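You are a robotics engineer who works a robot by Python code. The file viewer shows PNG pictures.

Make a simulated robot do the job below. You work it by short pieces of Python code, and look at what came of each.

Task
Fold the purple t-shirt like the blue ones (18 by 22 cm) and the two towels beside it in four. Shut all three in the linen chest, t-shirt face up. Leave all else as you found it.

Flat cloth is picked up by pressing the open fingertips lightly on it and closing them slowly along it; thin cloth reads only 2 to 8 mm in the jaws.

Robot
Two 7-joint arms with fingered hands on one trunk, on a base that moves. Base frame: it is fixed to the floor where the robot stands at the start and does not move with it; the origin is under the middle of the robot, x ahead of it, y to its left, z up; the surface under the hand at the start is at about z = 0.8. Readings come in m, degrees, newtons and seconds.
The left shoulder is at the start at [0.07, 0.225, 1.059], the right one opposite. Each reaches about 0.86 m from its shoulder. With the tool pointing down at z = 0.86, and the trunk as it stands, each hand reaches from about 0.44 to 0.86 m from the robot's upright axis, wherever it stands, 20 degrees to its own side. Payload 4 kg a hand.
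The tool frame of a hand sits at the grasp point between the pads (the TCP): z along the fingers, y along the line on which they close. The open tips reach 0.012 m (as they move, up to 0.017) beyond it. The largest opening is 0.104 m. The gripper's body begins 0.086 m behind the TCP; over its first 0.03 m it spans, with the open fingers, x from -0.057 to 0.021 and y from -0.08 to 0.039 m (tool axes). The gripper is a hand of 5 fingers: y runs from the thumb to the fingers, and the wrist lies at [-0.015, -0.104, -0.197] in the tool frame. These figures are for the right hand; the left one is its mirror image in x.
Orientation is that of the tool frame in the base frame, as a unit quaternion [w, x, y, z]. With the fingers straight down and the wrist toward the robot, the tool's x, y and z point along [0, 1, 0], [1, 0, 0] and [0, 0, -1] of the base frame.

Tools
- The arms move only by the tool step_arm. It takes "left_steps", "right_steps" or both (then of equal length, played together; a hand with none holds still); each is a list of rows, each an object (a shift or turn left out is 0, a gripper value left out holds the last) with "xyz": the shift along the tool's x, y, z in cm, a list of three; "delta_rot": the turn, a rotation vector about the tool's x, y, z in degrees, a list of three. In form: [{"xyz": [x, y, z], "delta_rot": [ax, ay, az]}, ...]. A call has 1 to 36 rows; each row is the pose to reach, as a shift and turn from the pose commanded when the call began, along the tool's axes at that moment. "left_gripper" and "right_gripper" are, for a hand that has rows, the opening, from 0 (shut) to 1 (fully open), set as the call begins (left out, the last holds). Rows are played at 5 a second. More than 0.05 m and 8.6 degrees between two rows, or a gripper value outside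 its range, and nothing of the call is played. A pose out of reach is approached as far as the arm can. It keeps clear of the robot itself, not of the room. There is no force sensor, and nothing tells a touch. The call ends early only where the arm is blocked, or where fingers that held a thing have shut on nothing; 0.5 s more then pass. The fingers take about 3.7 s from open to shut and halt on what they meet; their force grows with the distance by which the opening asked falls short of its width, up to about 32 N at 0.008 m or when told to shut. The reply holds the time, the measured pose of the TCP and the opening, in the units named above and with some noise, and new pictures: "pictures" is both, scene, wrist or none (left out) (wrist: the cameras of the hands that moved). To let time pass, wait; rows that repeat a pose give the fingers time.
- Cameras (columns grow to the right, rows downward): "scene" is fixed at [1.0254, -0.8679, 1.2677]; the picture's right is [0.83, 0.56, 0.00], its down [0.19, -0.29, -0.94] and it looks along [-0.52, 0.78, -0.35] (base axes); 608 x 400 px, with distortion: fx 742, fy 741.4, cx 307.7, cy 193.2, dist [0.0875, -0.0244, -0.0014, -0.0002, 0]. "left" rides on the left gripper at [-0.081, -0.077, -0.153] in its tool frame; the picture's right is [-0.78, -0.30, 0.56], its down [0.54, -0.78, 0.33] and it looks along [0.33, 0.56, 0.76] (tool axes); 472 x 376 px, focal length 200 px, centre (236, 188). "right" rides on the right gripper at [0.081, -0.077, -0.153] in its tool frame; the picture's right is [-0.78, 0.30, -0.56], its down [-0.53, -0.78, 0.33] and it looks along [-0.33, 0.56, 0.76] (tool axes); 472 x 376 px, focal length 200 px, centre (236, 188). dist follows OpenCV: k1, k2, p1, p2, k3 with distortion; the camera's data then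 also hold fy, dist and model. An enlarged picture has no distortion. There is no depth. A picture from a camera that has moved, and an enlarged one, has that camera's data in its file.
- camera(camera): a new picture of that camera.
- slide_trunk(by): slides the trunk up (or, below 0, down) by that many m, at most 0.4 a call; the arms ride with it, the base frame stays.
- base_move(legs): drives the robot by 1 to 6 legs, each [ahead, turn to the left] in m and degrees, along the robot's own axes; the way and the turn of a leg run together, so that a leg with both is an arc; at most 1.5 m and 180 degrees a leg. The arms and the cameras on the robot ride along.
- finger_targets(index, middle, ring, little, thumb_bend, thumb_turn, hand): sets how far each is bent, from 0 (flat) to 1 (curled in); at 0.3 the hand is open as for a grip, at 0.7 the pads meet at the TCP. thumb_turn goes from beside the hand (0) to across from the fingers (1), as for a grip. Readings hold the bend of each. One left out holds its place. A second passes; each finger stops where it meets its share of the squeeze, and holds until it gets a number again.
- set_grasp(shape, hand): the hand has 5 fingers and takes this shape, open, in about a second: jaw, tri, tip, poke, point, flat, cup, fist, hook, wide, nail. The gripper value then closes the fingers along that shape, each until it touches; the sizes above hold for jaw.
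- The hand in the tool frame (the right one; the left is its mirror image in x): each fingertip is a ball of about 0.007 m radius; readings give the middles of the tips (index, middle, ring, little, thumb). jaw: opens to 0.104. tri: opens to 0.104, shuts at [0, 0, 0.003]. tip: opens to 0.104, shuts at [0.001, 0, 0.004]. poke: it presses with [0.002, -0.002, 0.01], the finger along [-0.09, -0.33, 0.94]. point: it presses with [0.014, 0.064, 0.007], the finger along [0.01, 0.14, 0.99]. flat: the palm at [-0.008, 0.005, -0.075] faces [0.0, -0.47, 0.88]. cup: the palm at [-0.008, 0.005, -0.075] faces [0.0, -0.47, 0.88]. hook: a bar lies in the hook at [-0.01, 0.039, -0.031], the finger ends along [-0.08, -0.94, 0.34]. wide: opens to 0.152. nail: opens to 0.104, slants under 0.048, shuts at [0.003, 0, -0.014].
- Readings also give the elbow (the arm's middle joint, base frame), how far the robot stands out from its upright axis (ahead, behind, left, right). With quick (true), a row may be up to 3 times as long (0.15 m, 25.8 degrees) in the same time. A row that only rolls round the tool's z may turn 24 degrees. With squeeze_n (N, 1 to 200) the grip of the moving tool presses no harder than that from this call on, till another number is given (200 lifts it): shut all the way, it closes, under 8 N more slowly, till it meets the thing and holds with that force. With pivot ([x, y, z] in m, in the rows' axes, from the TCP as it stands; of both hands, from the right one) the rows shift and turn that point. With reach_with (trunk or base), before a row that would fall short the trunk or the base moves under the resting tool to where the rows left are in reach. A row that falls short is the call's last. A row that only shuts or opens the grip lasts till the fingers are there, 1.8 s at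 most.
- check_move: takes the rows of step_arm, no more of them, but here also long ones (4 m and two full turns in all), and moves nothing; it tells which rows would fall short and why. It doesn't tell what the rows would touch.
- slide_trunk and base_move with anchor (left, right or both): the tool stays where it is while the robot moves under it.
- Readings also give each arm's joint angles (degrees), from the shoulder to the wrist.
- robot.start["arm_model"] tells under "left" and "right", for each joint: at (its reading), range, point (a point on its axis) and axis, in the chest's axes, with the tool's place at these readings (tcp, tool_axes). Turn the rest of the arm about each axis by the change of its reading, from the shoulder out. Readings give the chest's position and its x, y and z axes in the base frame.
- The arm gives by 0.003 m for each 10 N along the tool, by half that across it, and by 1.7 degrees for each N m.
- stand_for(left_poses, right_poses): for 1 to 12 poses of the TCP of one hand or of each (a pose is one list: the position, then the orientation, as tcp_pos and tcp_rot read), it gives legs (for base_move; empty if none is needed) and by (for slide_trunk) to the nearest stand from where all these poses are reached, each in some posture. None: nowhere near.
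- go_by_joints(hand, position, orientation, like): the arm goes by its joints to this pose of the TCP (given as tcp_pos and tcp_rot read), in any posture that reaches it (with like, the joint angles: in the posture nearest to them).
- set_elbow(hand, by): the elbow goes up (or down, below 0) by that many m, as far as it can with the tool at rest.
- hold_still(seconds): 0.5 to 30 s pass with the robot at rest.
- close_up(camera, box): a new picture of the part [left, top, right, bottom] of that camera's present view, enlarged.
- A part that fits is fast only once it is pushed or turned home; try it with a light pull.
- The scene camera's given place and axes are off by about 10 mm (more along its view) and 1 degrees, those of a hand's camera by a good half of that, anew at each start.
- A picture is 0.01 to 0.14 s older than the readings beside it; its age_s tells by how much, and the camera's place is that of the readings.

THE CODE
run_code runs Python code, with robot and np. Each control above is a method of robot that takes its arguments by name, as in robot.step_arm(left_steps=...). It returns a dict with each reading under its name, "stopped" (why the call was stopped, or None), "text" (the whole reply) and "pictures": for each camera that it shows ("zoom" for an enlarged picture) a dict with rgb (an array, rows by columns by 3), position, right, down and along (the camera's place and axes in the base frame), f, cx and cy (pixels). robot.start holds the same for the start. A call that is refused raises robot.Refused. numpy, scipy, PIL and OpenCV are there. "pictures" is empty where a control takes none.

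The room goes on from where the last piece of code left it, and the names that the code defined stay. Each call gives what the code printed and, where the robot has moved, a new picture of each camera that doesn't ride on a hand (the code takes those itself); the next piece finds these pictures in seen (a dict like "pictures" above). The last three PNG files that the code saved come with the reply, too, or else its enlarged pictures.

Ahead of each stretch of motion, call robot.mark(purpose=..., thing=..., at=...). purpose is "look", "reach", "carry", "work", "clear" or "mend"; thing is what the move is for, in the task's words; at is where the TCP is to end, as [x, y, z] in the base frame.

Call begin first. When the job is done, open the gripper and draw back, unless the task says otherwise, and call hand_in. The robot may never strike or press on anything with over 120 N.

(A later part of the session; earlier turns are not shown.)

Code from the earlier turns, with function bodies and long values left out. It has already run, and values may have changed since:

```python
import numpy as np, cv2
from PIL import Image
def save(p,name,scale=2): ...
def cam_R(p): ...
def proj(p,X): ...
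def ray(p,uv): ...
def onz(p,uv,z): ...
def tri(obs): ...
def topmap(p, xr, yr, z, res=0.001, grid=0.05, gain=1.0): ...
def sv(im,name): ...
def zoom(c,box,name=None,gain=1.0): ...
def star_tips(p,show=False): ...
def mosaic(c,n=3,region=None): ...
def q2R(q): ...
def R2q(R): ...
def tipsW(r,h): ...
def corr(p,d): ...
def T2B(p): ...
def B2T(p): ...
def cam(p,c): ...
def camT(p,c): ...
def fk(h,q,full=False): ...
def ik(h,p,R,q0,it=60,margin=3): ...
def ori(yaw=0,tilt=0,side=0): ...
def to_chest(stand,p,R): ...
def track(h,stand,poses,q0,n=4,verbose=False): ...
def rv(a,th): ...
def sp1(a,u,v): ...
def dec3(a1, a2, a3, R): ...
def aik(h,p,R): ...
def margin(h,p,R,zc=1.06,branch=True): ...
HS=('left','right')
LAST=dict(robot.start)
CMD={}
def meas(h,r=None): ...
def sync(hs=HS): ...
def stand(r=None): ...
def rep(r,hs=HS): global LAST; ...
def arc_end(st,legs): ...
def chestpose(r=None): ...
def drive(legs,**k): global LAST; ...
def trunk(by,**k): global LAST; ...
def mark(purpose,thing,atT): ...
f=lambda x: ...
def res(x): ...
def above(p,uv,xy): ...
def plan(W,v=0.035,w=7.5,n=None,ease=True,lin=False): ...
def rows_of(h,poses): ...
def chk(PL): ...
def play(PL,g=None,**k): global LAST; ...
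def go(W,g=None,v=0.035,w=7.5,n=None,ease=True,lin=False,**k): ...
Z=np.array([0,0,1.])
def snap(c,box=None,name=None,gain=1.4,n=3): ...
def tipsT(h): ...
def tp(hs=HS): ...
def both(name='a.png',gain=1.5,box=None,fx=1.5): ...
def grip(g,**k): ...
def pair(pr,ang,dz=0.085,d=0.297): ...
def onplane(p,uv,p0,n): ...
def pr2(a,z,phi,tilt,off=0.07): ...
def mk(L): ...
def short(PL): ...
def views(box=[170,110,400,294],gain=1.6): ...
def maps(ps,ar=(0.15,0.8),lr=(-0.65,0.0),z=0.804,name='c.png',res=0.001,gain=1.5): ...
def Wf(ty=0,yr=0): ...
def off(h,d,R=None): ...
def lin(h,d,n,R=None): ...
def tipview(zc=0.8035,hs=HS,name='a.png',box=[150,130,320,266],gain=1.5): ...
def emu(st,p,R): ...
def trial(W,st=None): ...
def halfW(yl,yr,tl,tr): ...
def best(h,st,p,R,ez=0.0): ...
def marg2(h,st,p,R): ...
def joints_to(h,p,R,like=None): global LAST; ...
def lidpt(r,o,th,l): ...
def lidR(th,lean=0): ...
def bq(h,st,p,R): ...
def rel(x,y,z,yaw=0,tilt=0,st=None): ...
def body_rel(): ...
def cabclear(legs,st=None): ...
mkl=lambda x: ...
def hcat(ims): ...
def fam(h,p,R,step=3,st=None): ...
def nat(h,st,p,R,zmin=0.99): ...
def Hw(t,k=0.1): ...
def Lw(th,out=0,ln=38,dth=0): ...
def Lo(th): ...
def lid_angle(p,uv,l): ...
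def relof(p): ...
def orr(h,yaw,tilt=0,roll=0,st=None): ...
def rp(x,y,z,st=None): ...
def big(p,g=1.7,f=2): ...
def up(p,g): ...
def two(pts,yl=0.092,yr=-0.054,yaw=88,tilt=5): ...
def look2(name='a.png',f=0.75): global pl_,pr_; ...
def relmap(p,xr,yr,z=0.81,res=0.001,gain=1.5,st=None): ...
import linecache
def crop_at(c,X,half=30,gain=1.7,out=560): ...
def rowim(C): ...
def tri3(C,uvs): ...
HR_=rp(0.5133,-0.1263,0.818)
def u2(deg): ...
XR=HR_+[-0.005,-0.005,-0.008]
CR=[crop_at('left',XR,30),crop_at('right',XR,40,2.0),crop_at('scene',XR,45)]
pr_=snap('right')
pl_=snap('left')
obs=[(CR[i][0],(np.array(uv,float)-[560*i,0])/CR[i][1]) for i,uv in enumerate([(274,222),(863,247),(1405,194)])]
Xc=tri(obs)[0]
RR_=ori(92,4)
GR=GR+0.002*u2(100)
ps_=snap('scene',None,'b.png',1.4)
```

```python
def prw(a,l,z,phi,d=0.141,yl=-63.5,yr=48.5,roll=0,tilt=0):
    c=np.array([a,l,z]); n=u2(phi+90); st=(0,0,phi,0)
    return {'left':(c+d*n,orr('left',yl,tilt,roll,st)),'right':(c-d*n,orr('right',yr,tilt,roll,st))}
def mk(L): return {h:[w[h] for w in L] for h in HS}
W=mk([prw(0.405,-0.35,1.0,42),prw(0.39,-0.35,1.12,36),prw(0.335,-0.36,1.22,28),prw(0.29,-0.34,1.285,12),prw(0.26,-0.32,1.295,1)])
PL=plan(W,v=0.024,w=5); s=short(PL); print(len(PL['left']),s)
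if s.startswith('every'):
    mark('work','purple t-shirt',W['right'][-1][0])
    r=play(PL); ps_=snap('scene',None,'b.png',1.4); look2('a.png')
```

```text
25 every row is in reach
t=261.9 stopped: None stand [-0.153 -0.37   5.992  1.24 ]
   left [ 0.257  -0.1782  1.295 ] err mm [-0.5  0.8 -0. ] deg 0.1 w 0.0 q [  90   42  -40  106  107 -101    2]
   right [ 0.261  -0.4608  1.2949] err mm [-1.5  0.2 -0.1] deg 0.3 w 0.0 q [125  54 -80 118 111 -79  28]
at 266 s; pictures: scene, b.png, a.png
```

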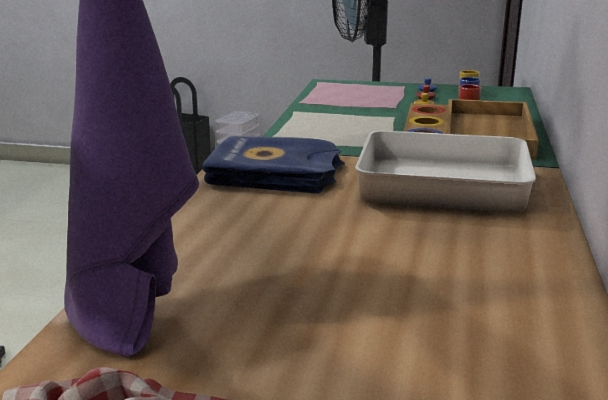

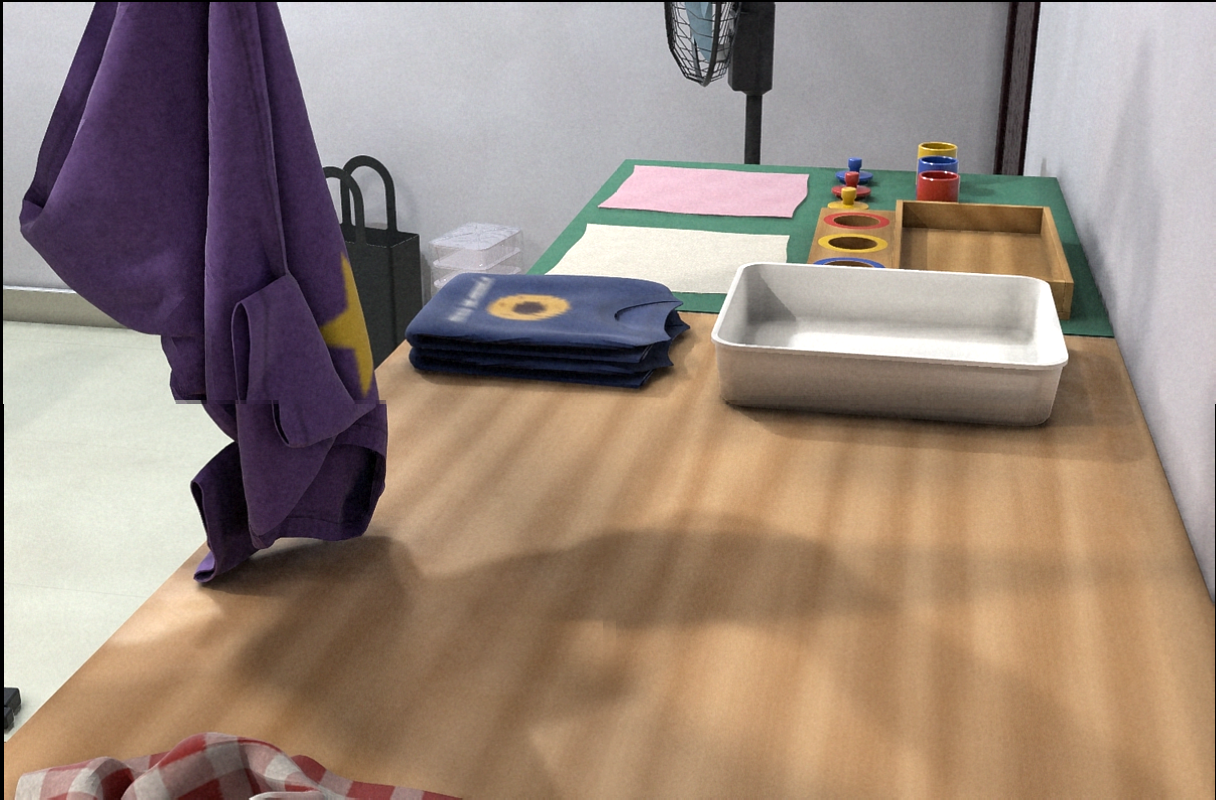

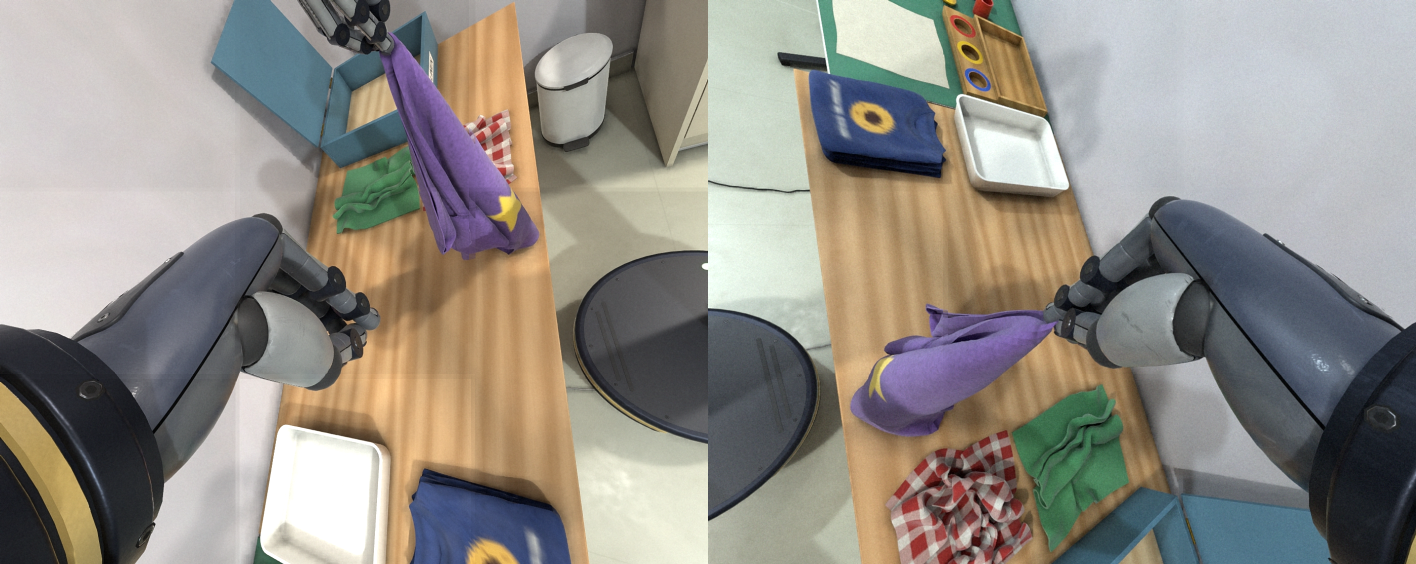

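```python
r=robot.hold_still(seconds=3); LAST={**LAST,**r}
ps_=snap('scene',None,'b.png',1.6)
zl_=snap('left',[225,10,400,190]); zr_=snap('right',[80,170,260,310])
i1=np.clip(zl_['rgb']*1.7,0,255).astype(np.uint8); i2=np.clip(zr_['rgb']*2.0,0,255).astype(np.uint8)
H=min(i1.shape[0],i2.shape[0]); sv(cv2.resize(np.hstack([i1[:H],i2[:H]]),None,fx=1.7,fy=1.7,interpolation=cv2.INTER_CUBIC),'a.png'); print(i1.shape,i2.shape)
```

```text
(376, 472, 3) (376, 472, 3)
at 269 s; pictures: scene, b.png, a.png
```

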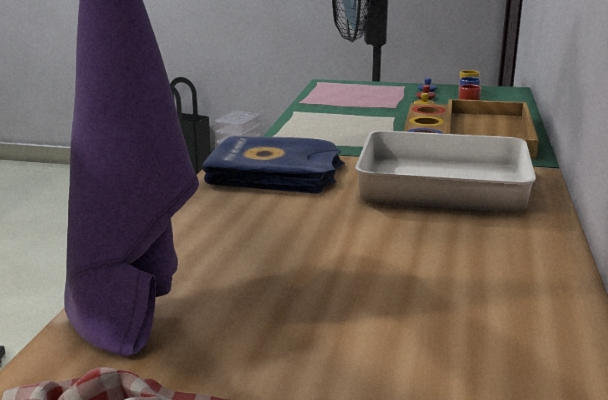

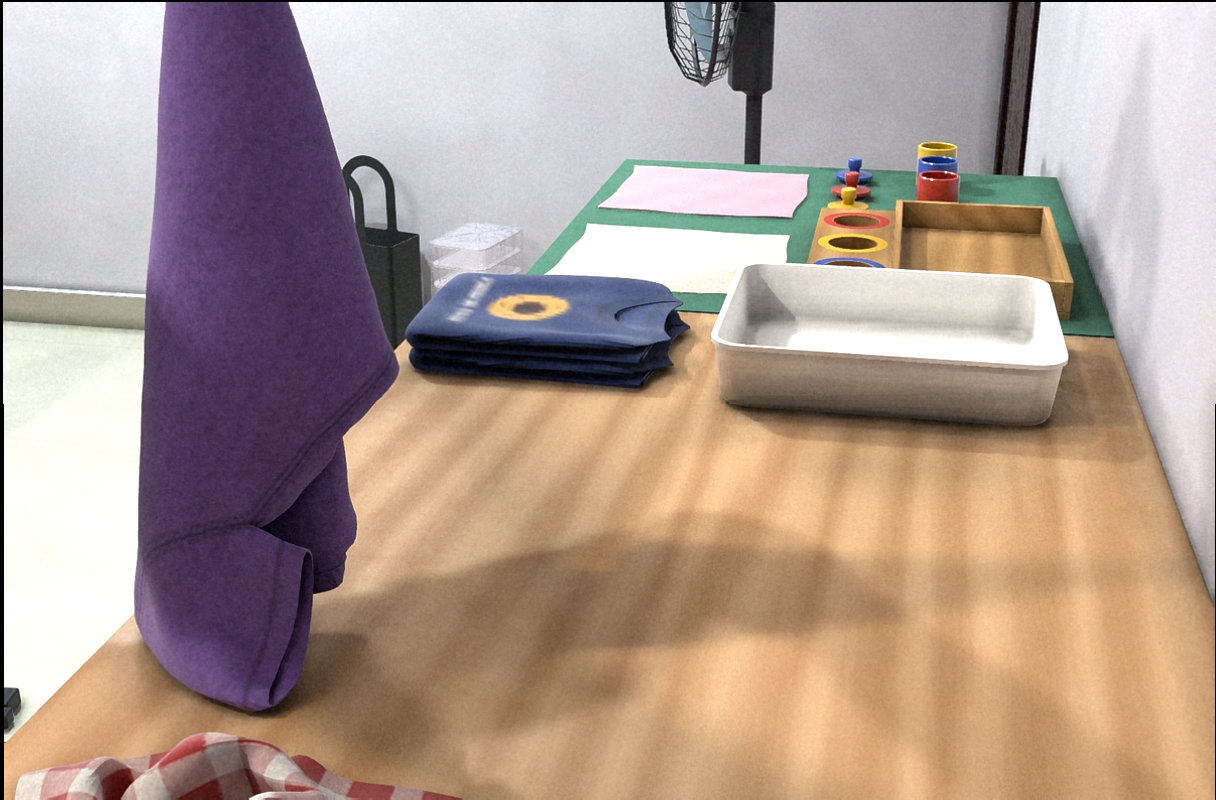

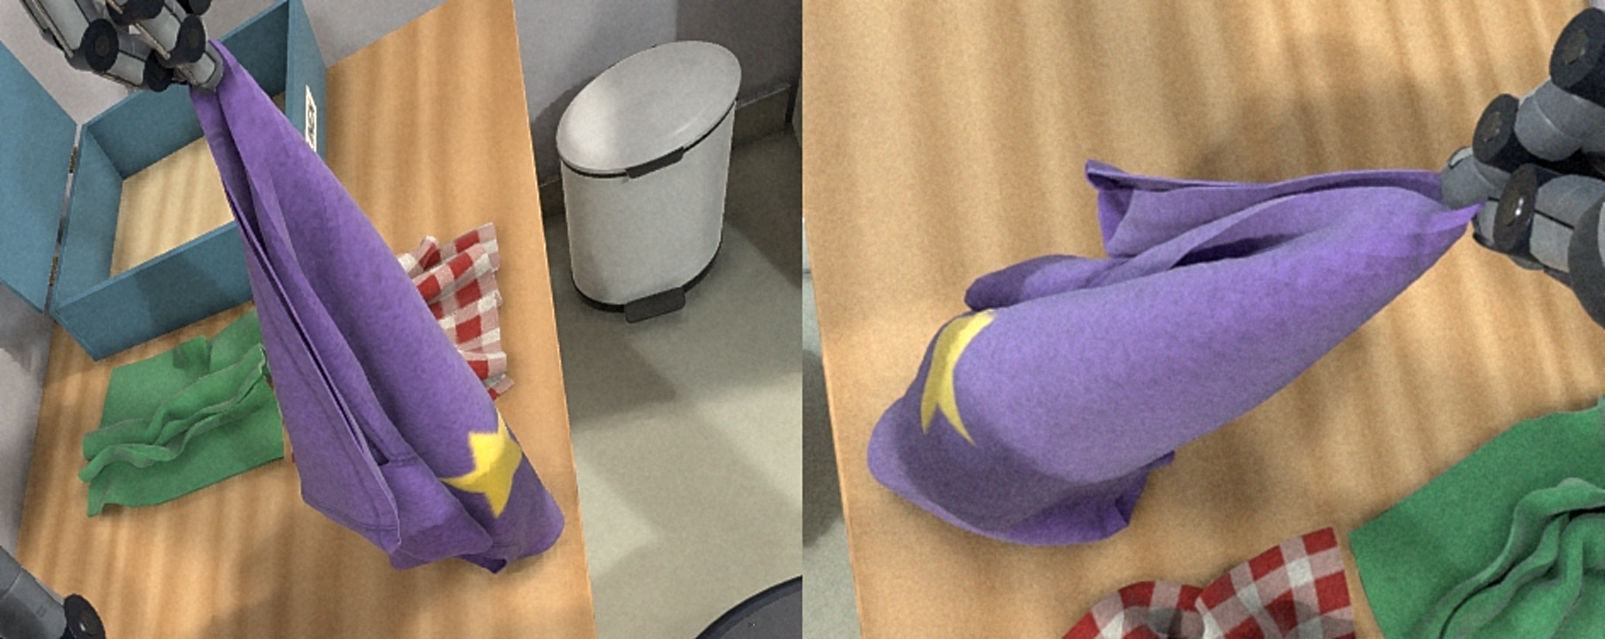

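```python
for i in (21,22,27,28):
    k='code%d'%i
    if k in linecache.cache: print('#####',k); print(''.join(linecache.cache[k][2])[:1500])
zl_=snap('left',[275,110,375,190]); zr_=snap('right',[95,190,195,270]); zs_=snap('scene',[60,150,300,310])
ims=[np.clip(p['rgb']*g,0,255).astype(np.uint8) for p,g in ((zl_,1.9),(zr_,2.2))]
sv(cv2.resize(np.hstack(ims),None,fx=2,fy=2,interpolation=cv2.INTER_CUBIC),'a.png')
sv(cv2.resize(np.clip(zs_['rgb']*2.2,0,255).astype(np.uint8),None,fx=2,fy=2,interpolation=cv2.INTER_CUBIC),'b.png')
print(zl_['position'],zr_['position'])
```

```text
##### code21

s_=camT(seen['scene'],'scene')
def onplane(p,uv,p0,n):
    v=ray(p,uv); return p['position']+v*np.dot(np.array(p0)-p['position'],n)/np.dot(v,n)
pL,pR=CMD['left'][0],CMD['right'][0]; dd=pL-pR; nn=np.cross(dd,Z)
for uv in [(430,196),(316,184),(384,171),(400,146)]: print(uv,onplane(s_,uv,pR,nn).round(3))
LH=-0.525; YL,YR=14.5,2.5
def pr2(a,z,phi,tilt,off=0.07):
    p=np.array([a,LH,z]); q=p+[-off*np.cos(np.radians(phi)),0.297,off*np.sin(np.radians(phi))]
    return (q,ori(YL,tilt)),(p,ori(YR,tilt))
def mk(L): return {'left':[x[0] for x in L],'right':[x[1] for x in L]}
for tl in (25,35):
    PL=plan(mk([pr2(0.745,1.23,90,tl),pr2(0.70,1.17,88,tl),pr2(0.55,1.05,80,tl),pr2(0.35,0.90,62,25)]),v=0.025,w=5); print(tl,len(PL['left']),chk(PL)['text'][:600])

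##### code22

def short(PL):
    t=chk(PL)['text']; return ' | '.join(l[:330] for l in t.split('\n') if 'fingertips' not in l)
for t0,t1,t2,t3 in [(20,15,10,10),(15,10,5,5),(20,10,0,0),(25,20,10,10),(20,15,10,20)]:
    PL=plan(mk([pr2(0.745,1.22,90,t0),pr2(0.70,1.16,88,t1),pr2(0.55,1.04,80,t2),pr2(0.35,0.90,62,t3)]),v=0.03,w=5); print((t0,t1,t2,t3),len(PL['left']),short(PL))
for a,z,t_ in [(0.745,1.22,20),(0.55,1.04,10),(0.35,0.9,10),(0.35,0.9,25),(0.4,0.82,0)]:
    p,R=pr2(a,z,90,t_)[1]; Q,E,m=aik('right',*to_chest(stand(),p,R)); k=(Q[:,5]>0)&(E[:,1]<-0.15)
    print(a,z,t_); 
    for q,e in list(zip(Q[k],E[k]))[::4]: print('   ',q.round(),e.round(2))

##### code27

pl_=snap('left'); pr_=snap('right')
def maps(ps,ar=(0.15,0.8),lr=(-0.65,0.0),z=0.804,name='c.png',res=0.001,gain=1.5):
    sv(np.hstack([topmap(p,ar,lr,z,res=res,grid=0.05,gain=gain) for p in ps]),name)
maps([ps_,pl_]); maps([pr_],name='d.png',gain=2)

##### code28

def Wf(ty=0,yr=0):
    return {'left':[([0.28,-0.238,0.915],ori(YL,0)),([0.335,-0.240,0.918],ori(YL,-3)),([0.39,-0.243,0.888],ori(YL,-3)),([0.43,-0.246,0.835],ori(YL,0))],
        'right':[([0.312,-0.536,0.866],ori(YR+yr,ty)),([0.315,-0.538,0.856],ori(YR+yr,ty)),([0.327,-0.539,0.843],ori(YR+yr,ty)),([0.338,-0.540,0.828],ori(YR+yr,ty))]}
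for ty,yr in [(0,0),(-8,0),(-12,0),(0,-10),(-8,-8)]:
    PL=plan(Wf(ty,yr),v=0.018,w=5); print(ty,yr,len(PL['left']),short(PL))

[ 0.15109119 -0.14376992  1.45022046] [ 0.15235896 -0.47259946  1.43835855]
at 269 s; pictures: a.png, b.png
```

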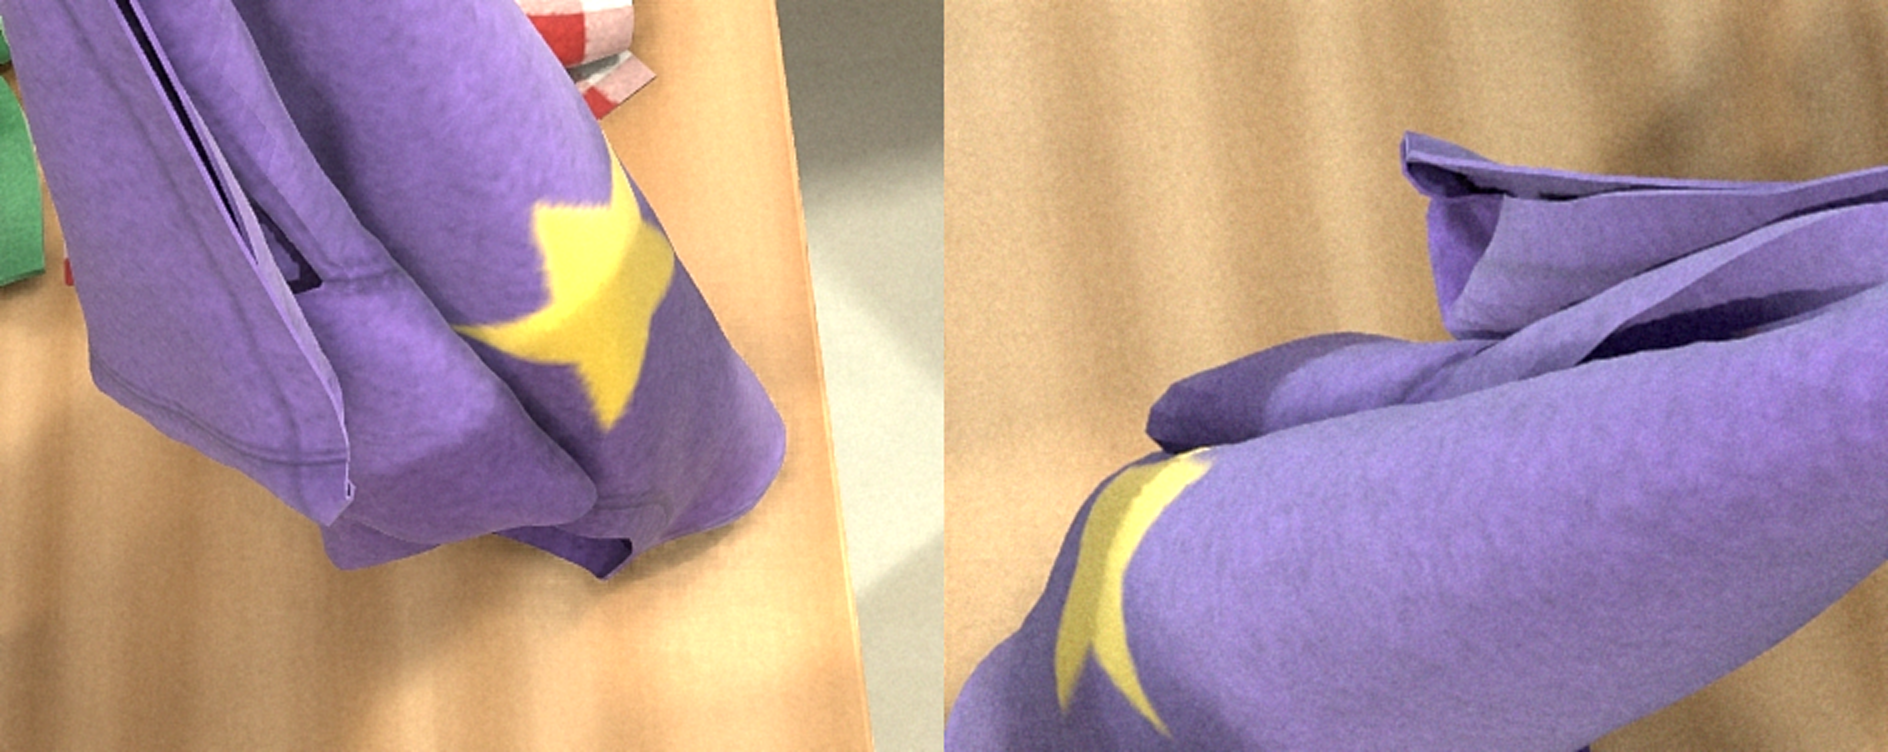

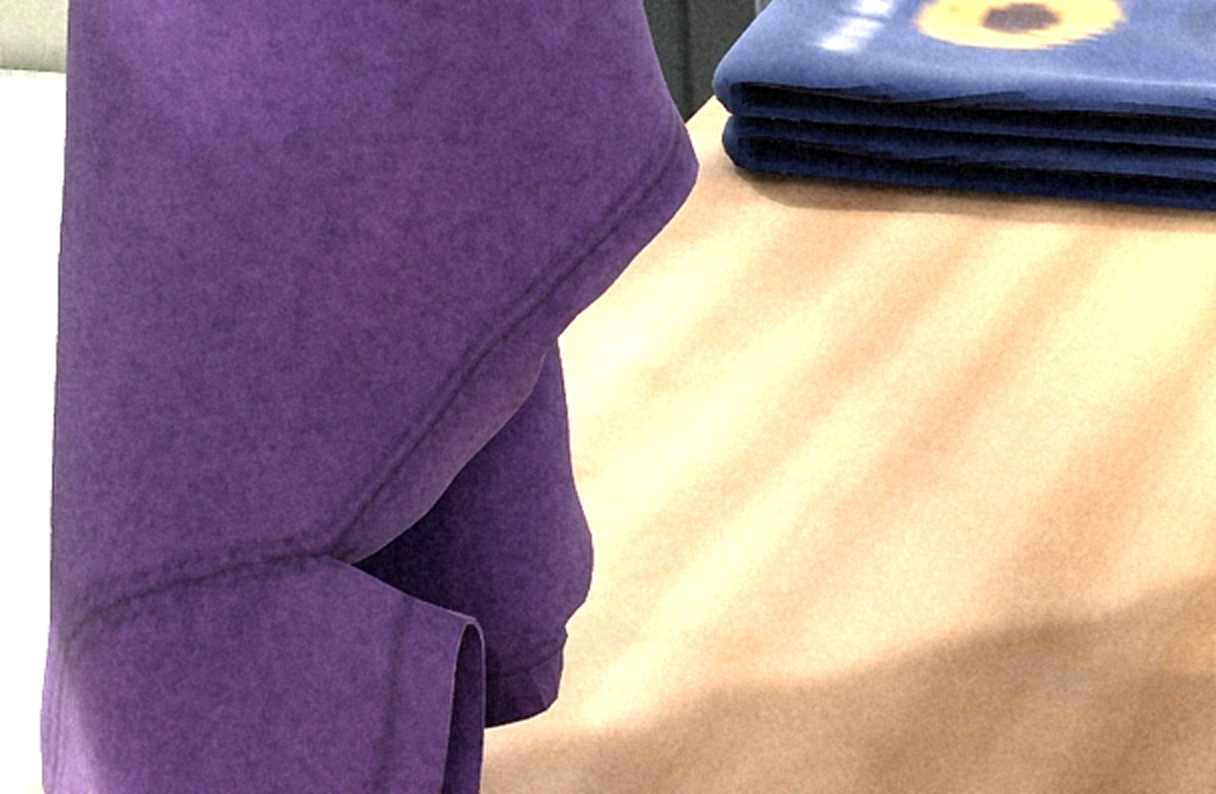

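```python
def T2(uvl,uvr): return tri([(zl_,np.array(uvl)/2),(zr_,(np.array(uvr)-[944,0])/2)])
print('corner',T2((350,490),(1407,140)))
print('corner2',T2((332,524),(1407,132)))
print('hem merge',T2((257,265),(1560,192)))
print('bulge',tri([(zl_,np.array((95,380))/2),(zs_,np.array((697,165))/2)]))
al=snap('left',[240,10,300,58]); ar=snap('right',[205,185,265,233])
ims=[np.clip(p['rgb']*g,0,255).astype(np.uint8) for p,g in ((al,1.9),(ar,2.2))]
sv(cv2.resize(np.hstack(ims),None,fx=1.8,fy=1.8,interpolation=cv2.INTER_CUBIC),'a.png')
```

```text
corner (array([ 0.2559693 , -0.37535927,  1.01291531]), [0.00111367813123695, 0.0011136781312368288])
corner2 (array([ 0.26072927, -0.37132129,  1.00355142]), [0.0009591063978719083, 0.0009591063978719932])
hem merge (array([ 0.26252088, -0.40423914,  1.07618529]), [0.0037511877934534076, 0.003751187793453327])
bulge (array([ 0.33666689, -0.44762537,  0.97424835]), [4.1513728011432084e-05, 4.1513728011398914e-05])
at 269 s; pictures: a.png
```

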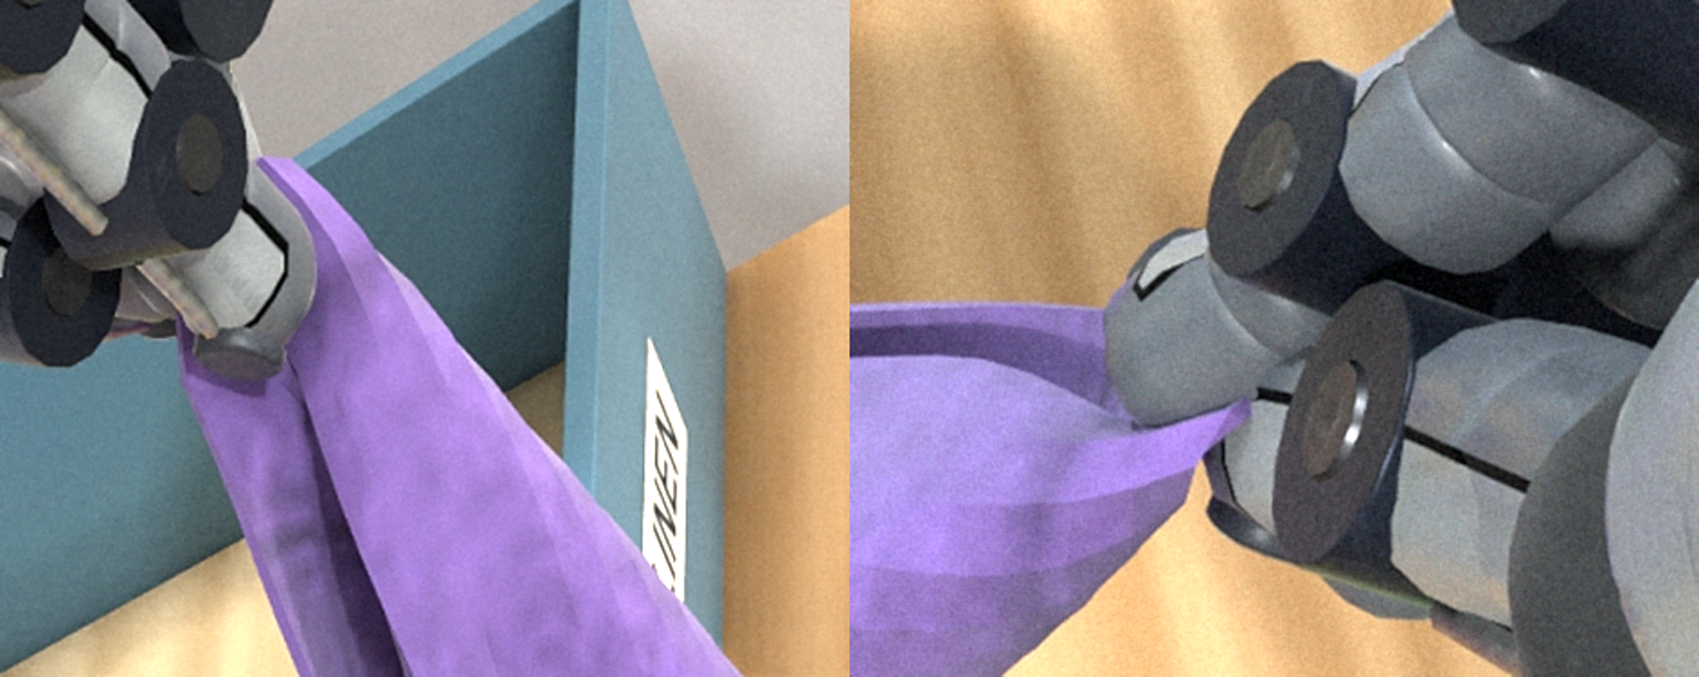

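```python
print('armpit',T2((320,285),(1490,345)),'star tip',T2((612,150),(1170,738)),T2((608,430),(1060,710)))
PC=np.array([0.271,-0.389,1.022])
s0=stand()
for back in (0,0.08,0.16):
    st=(s0[0]-back*np.cos(np.radians(6)),s0[1]-back*np.sin(np.radians(6)),s0[2],1.24)
    for yw in (48,30,15):
        print(back,yw,[ (sd,t,marg2('left',st,PC,ori(yw,t,sd))) for sd in (-30,-50,-70) for t in (-15,0)], 'pre',[marg2('left',st,PC-0.07*ori(yw,0,sd)[:,2],ori(yw,0,sd)) for sd in (-30,-50,-70)])
    print('  right',marg2('right',st,*CMD['right']))
```

```text
armpit (array([ 0.25831219, -0.42462701,  1.03118654]), [0.002204672240416804, 0.0022046722404169216]) star tip (array([ 0.19737967, -0.48199829,  0.97578794]), [0.003375174962685009, 0.0033751749626850145]) (array([ 0.20317141, -0.46937224,  0.84560757]), [0.011003862995980695, 0.011003862995980749])
0 48 [(-30, -15, 10), (-30, 0, 4), (-50, -15, 12), (-50, 0, 14), (-70, -15, 11), (-70, 0, 14)] pre [1, 1, 1]
0 30 [(-30, -15, 18), (-30, 0, 15), (-50, -15, 10), (-50, 0, 9), (-70, -15, 9), (-70, 0, 10)] pre [8, -1, -1]
0 15 [(-30, -15, 19), (-30, 0, 14), (-50, -15, 13), (-50, 0, 9), (-70, -15, 11), (-70, 0, 12)] pre [7, 0, 4]
  right 27
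0.08 48 [(-30, -15, 21), (-30, 0, 16), (-50, -15, 20), (-50, 0, 21), (-70, -15, 21), (-70, 0, 23)] pre [13, 11, 9]
0.08 30 [(-30, -15, 32), (-30, 0, 28), (-50, -15, 24), (-50, 0, 21), (-70, -15, 21), (-70, 0, 21)] pre [20, 10, 10]
0.08 15 [(-30, -15, 34), (-30, 0, 27), (-50, -15, 27), (-50, 0, 23), (-70, -15, 25), (-70, 0, 25)] pre [21, 15, 17]
  right 41
0.16 48 [(-30, -15, 32), (-30, 0, 25), (-50, -15, 29), (-50, 0, 27), (-70, -15, 33), (-70, 0, 35)] pre [24, 20, 21]
0.16 30 [(-30, -15, 42), (-30, 0, 40), (-50, -15, 39), (-50, 0, 36), (-70, -15, 36), (-70, 0, 35)] pre [35, 25, 24]
0.16 15 [(-30, -15, 44), (-30, 0, 43), (-50, -15, 44), (-50, 0, 39), (-70, -15, 42), (-70, 0, 40)] pre [37, 31, 33]
  right 44
at 269 s; pictures: none, as the robot has not moved
```

```python
mark('mend','purple t-shirt',PC)
r=drive([[-0.11,0]],anchor='right')
RP=ori(40,0,-52); pre=PC-0.055*RP[:,2]
PL=plan({'left':[(np.array([0.17,-0.24,1.17]),ori(-10,0,-25)),(pre+[-0.01,0.025,0.02],ori(34,0,-48)),(pre,RP)]},v=0.03,w=8); s=short(PL); print(len(PL['left']),s)
if s.startswith('every'):
    r=play(PL,{'left':0.4}); 
    zl_=snap('left',[150,120,330,264]); zr_=snap('right',[80,150,230,270]); ps_=snap('scene',None,'b.png',1.6)
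    ims=[np.clip(p['rgb']*g,0,255).astype(np.uint8) for p,g in ((zl_,1.9),(zr_,2.2))]
    sv(cv2.resize(np.hstack(ims),None,fx=2,fy=2,interpolation=cv2.INTER_CUBIC),'a.png')
```

```text
t=271.5 stopped: None stand [-0.261 -0.382  5.9    1.24 ]
   left [ 0.1489 -0.1904  1.2945] err mm [0. 0. 0.] deg 0.0 w 0.0 q [  90   42  -40  106  107 -101    2]
   right [ 0.2624 -0.4612  1.2942] err mm [0. 0. 0.] deg 0.0 w 0.0 q [119  46 -84  97 106 -77  14]
17 every row is in reach
t=275.3 stopped: None stand [-0.262 -0.382  5.9    1.24 ]
   left [ 0.2424 -0.3564  1.0557] err mm [-0.8 -0.7 -0.2] deg 0.3 w 0.0407 q [ 51  23 -68 128   3 -93 129]
at 276 s; pictures: scene, b.png, a.png
```

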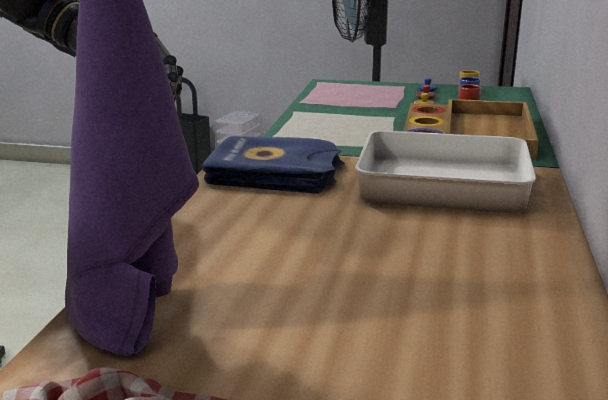

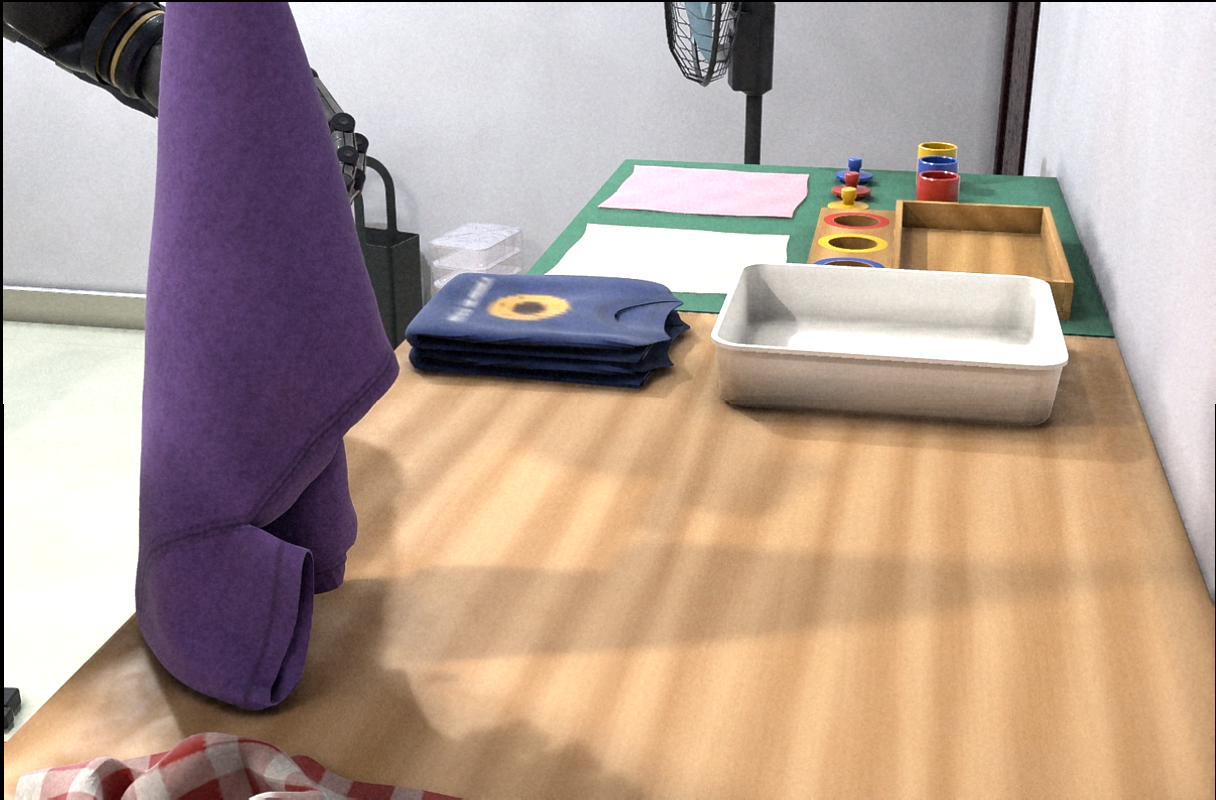

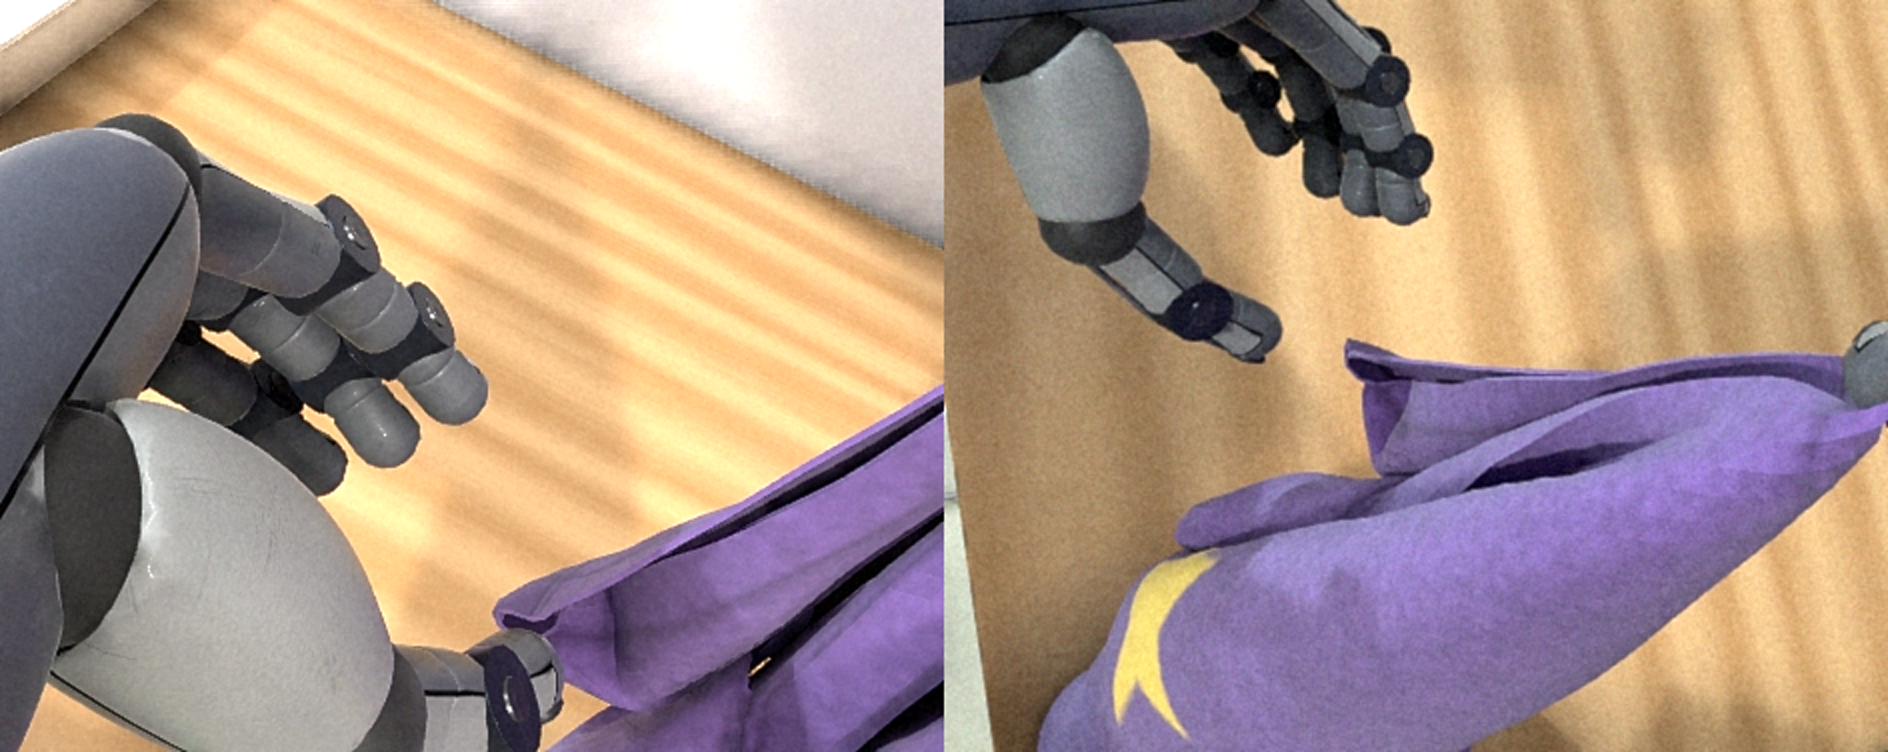

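```python
pL,RLm=meas('left')
for nm,a_,b_ in [('corner',(497,610),(1348,342)),('backlayer',(610,588),(1412,381)),('seam low',(632,705),(1385,470)),('corner back',(540,635),(1362,380))]:
    X,e=T2(a_,b_); print(nm,X.round(4),np.round(e,4),'tool',(RLm.T@(X-pL)).round(4))
im=np.array(Image.open('a.png')).copy()
for k,(p,o) in enumerate(((zl_,0),(zr_,944))):
    for t_ in tipsT('left'):
        uv=np.array(proj(p,t_+0.055*RLm[:,2]))*2+[o,0]; cv2.circle(im,tuple(int(a) for a in uv),8,(255,0,0),2)
    uv=np.array(proj(p,PC))*2+[o,0]; cv2.circle(im,tuple(int(a) for a in uv),8,(0,255,0),2)
sv(im,'a.png')
```

```text
corner [ 0.259  -0.3735  1.009 ] [0.0008 0.0008] tool [0.0221 0.0015 0.0476]
backlayer [ 0.2722 -0.3929  1.0193] [0.0005 0.0005] tool [-0.0004 -0.0007  0.0595]
seam low [ 0.2679 -0.4147  0.9856] [0.0001 0.0001] tool [ 0.0175 -0.0183  0.0912]
corner back [ 0.2626 -0.3855  1.0022] [0.0008 0.0008] tool [ 0.0203 -0.0034  0.0608]
at 276 s; pictures: a.png
```

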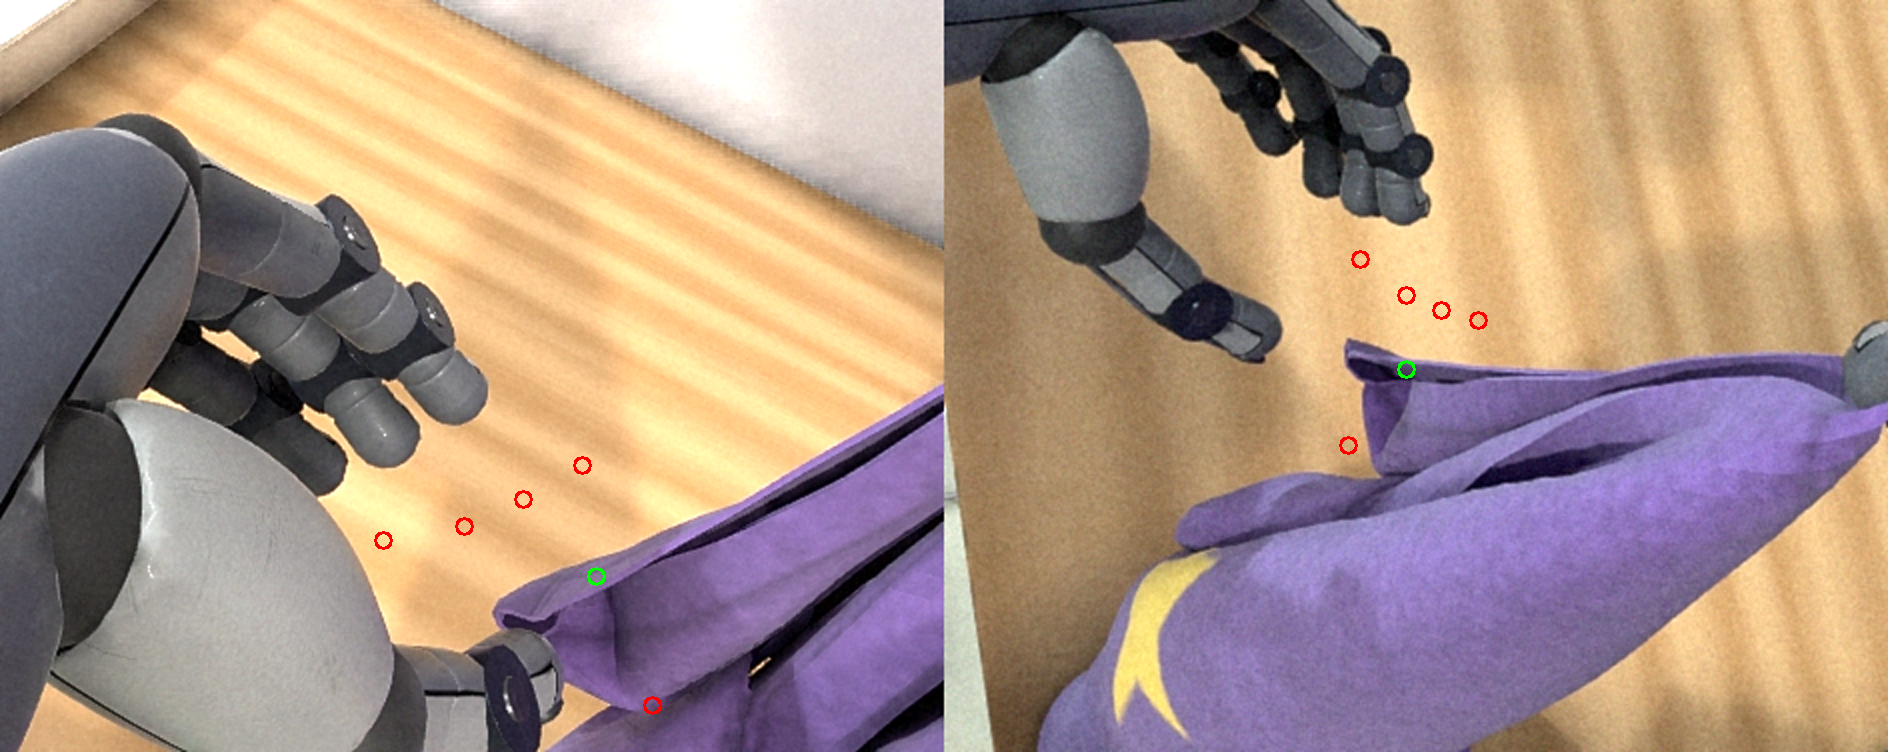

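```python
P1=pL+RLm@np.array([0.002,-0.002,0.064])
r=go({'left':[(P1,RP)]},v=0.018)
r=grip({'left':0}); tp(('left',))
mark('work','purple t-shirt',[0.27,-0.32,1.07])
r=go({'left':[(np.array([0.272,-0.325,1.075]),ori(30,0,-42))]},v=0.02,w=5)
zl_=snap('left',[150,120,330,264]); zr_=snap('right',[80,130,255,270]); ps_=snap('scene',None,'b.png',1.6)
ims=[np.clip(p['rgb']*g,0,255).astype(np.uint8) for p,g in ((zl_,1.9),(zr_,2.2))]
sv(cv2.resize(np.hstack(ims),None,fx=1.6,fy=1.6,interpolation=cv2.INTER_CUBIC),'a.png')
```

```text
t=277.2 stopped: None stand [-0.262 -0.382  5.9    1.241]
   left [ 0.2718 -0.3954  1.0153] err mm [-0.8 -0.2  0.6] deg 0.3 w 0.0407 q [ 49  17 -72 116  -2 -86 131]
t=279.9 stopped: None stand [-0.262 -0.382  5.9    1.241]
   left [ 0.2721 -0.3955  1.0152] err mm [-0.5 -0.3  0.5] deg 0.3 w 0.0 q [ 49  17 -72 116  -2 -86 131]
     left tips z [1.0192 1.0038 0.9937 0.9887 1.0118] y [ 0.0017  0.001  -0.001   0.0007 -0.0035] [0.71, 0.71, 0.72, 0.72, 0.7, 1.0]
t=281.7 stopped: None stand [-0.262 -0.381  5.9    1.24 ]
   left [ 0.2709 -0.3243  1.0762] err mm [-1.1  0.7  1.2] deg 0.2 w 0.0 q [ 59  30 -62 123  25 -86 114]
at 282 s; pictures: scene, b.png, a.png
```

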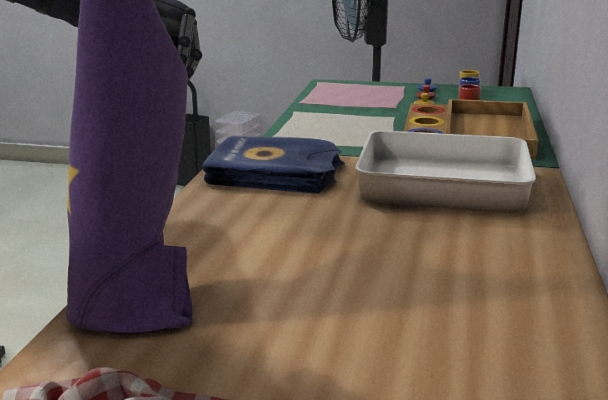

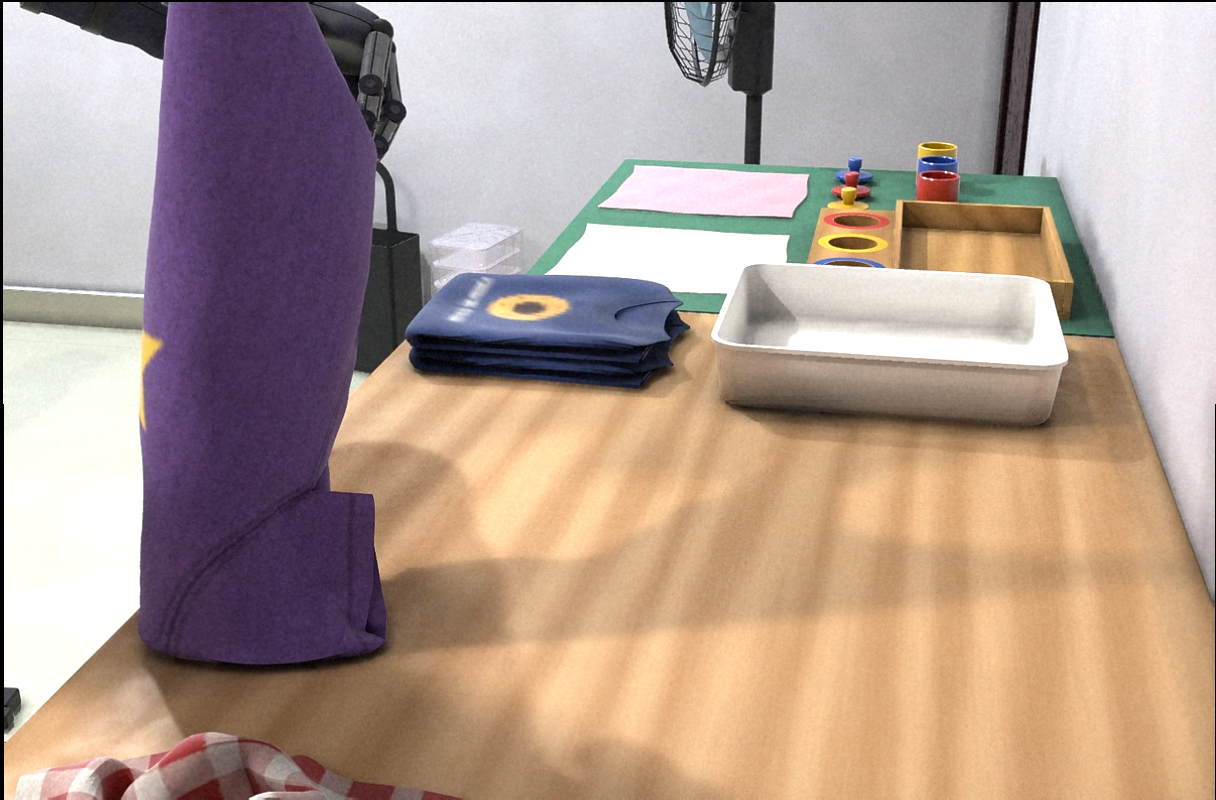

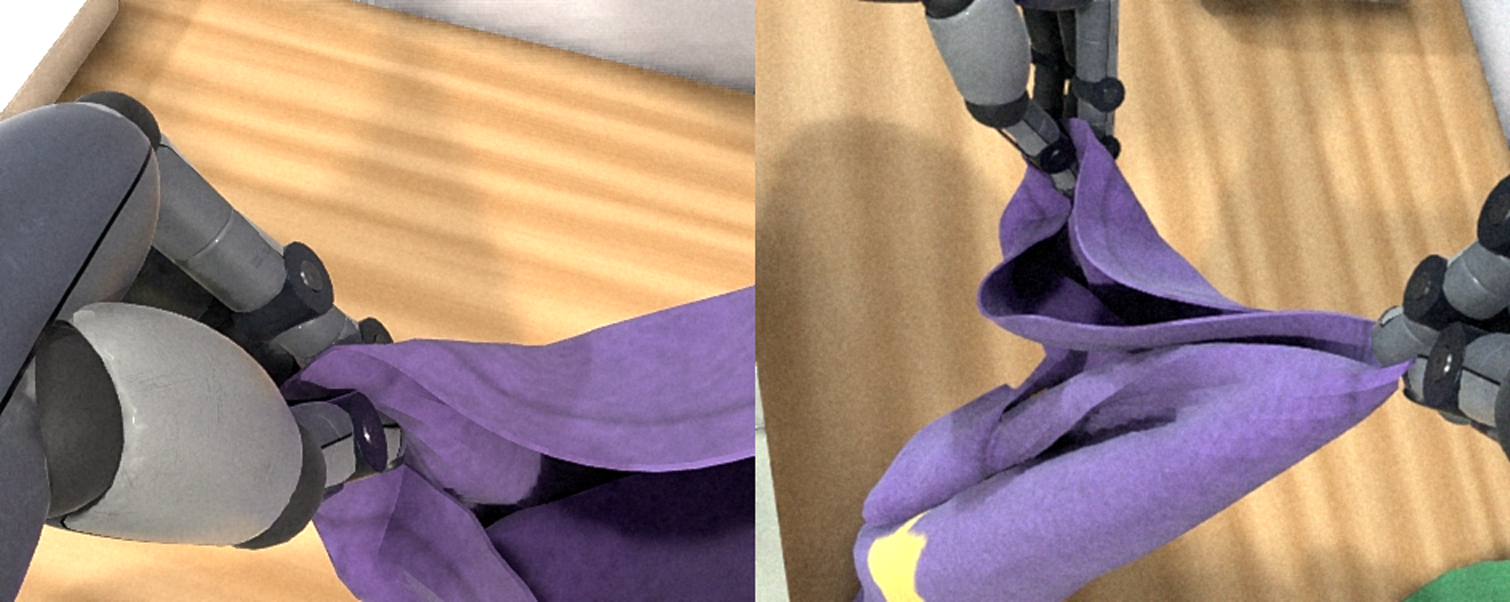

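```python
RRh=CMD['right'][1]; pr0=np.array([0.262,-0.461,1.30])
def arcL(deg,z=1.30,rad=0.272): return np.array([0.264,-0.461+rad*np.cos(np.radians(deg)),z-rad*np.sin(np.radians(deg))])
W={'left':[(arcL(40,1.305),ori(18,0,-35)),(arcL(20,1.315),ori(5,0,-25)),(arcL(0,1.32),ori(-5,0,-15))],'right':[(pr0+0.005*Z,RRh),(pr0+0.015*Z,RRh),(pr0+0.02*Z,RRh)]}
PL=plan(W,v=0.018,w=5); s=short(PL); print(len(PL['left']),s)
def look3(g=1.6):
    global ps_,pl_,pr_
    ps_=snap('scene',None,'b.png',g); look2('a.png')
if s.startswith('every'):
    mark('work','purple t-shirt',W['left'][-1][0])
    r=play(PL); look3()
```

```text
18 every row is in reach
t=286.3 stopped: None stand [-0.262 -0.382  5.9    1.24 ]
   left [ 0.263  -0.1893  1.3209] err mm [-1.  -0.3  0.9] deg 0.3 w 0.0 q [  97   37  -49   94   81 -100   48]
   right [ 0.2612 -0.461   1.3203] err mm [-0.8 -0.   0.3] deg 0.0 w 0.0 q [121  44 -82  94 108 -80  13]
at 289 s; pictures: scene, b.png, a.png
```

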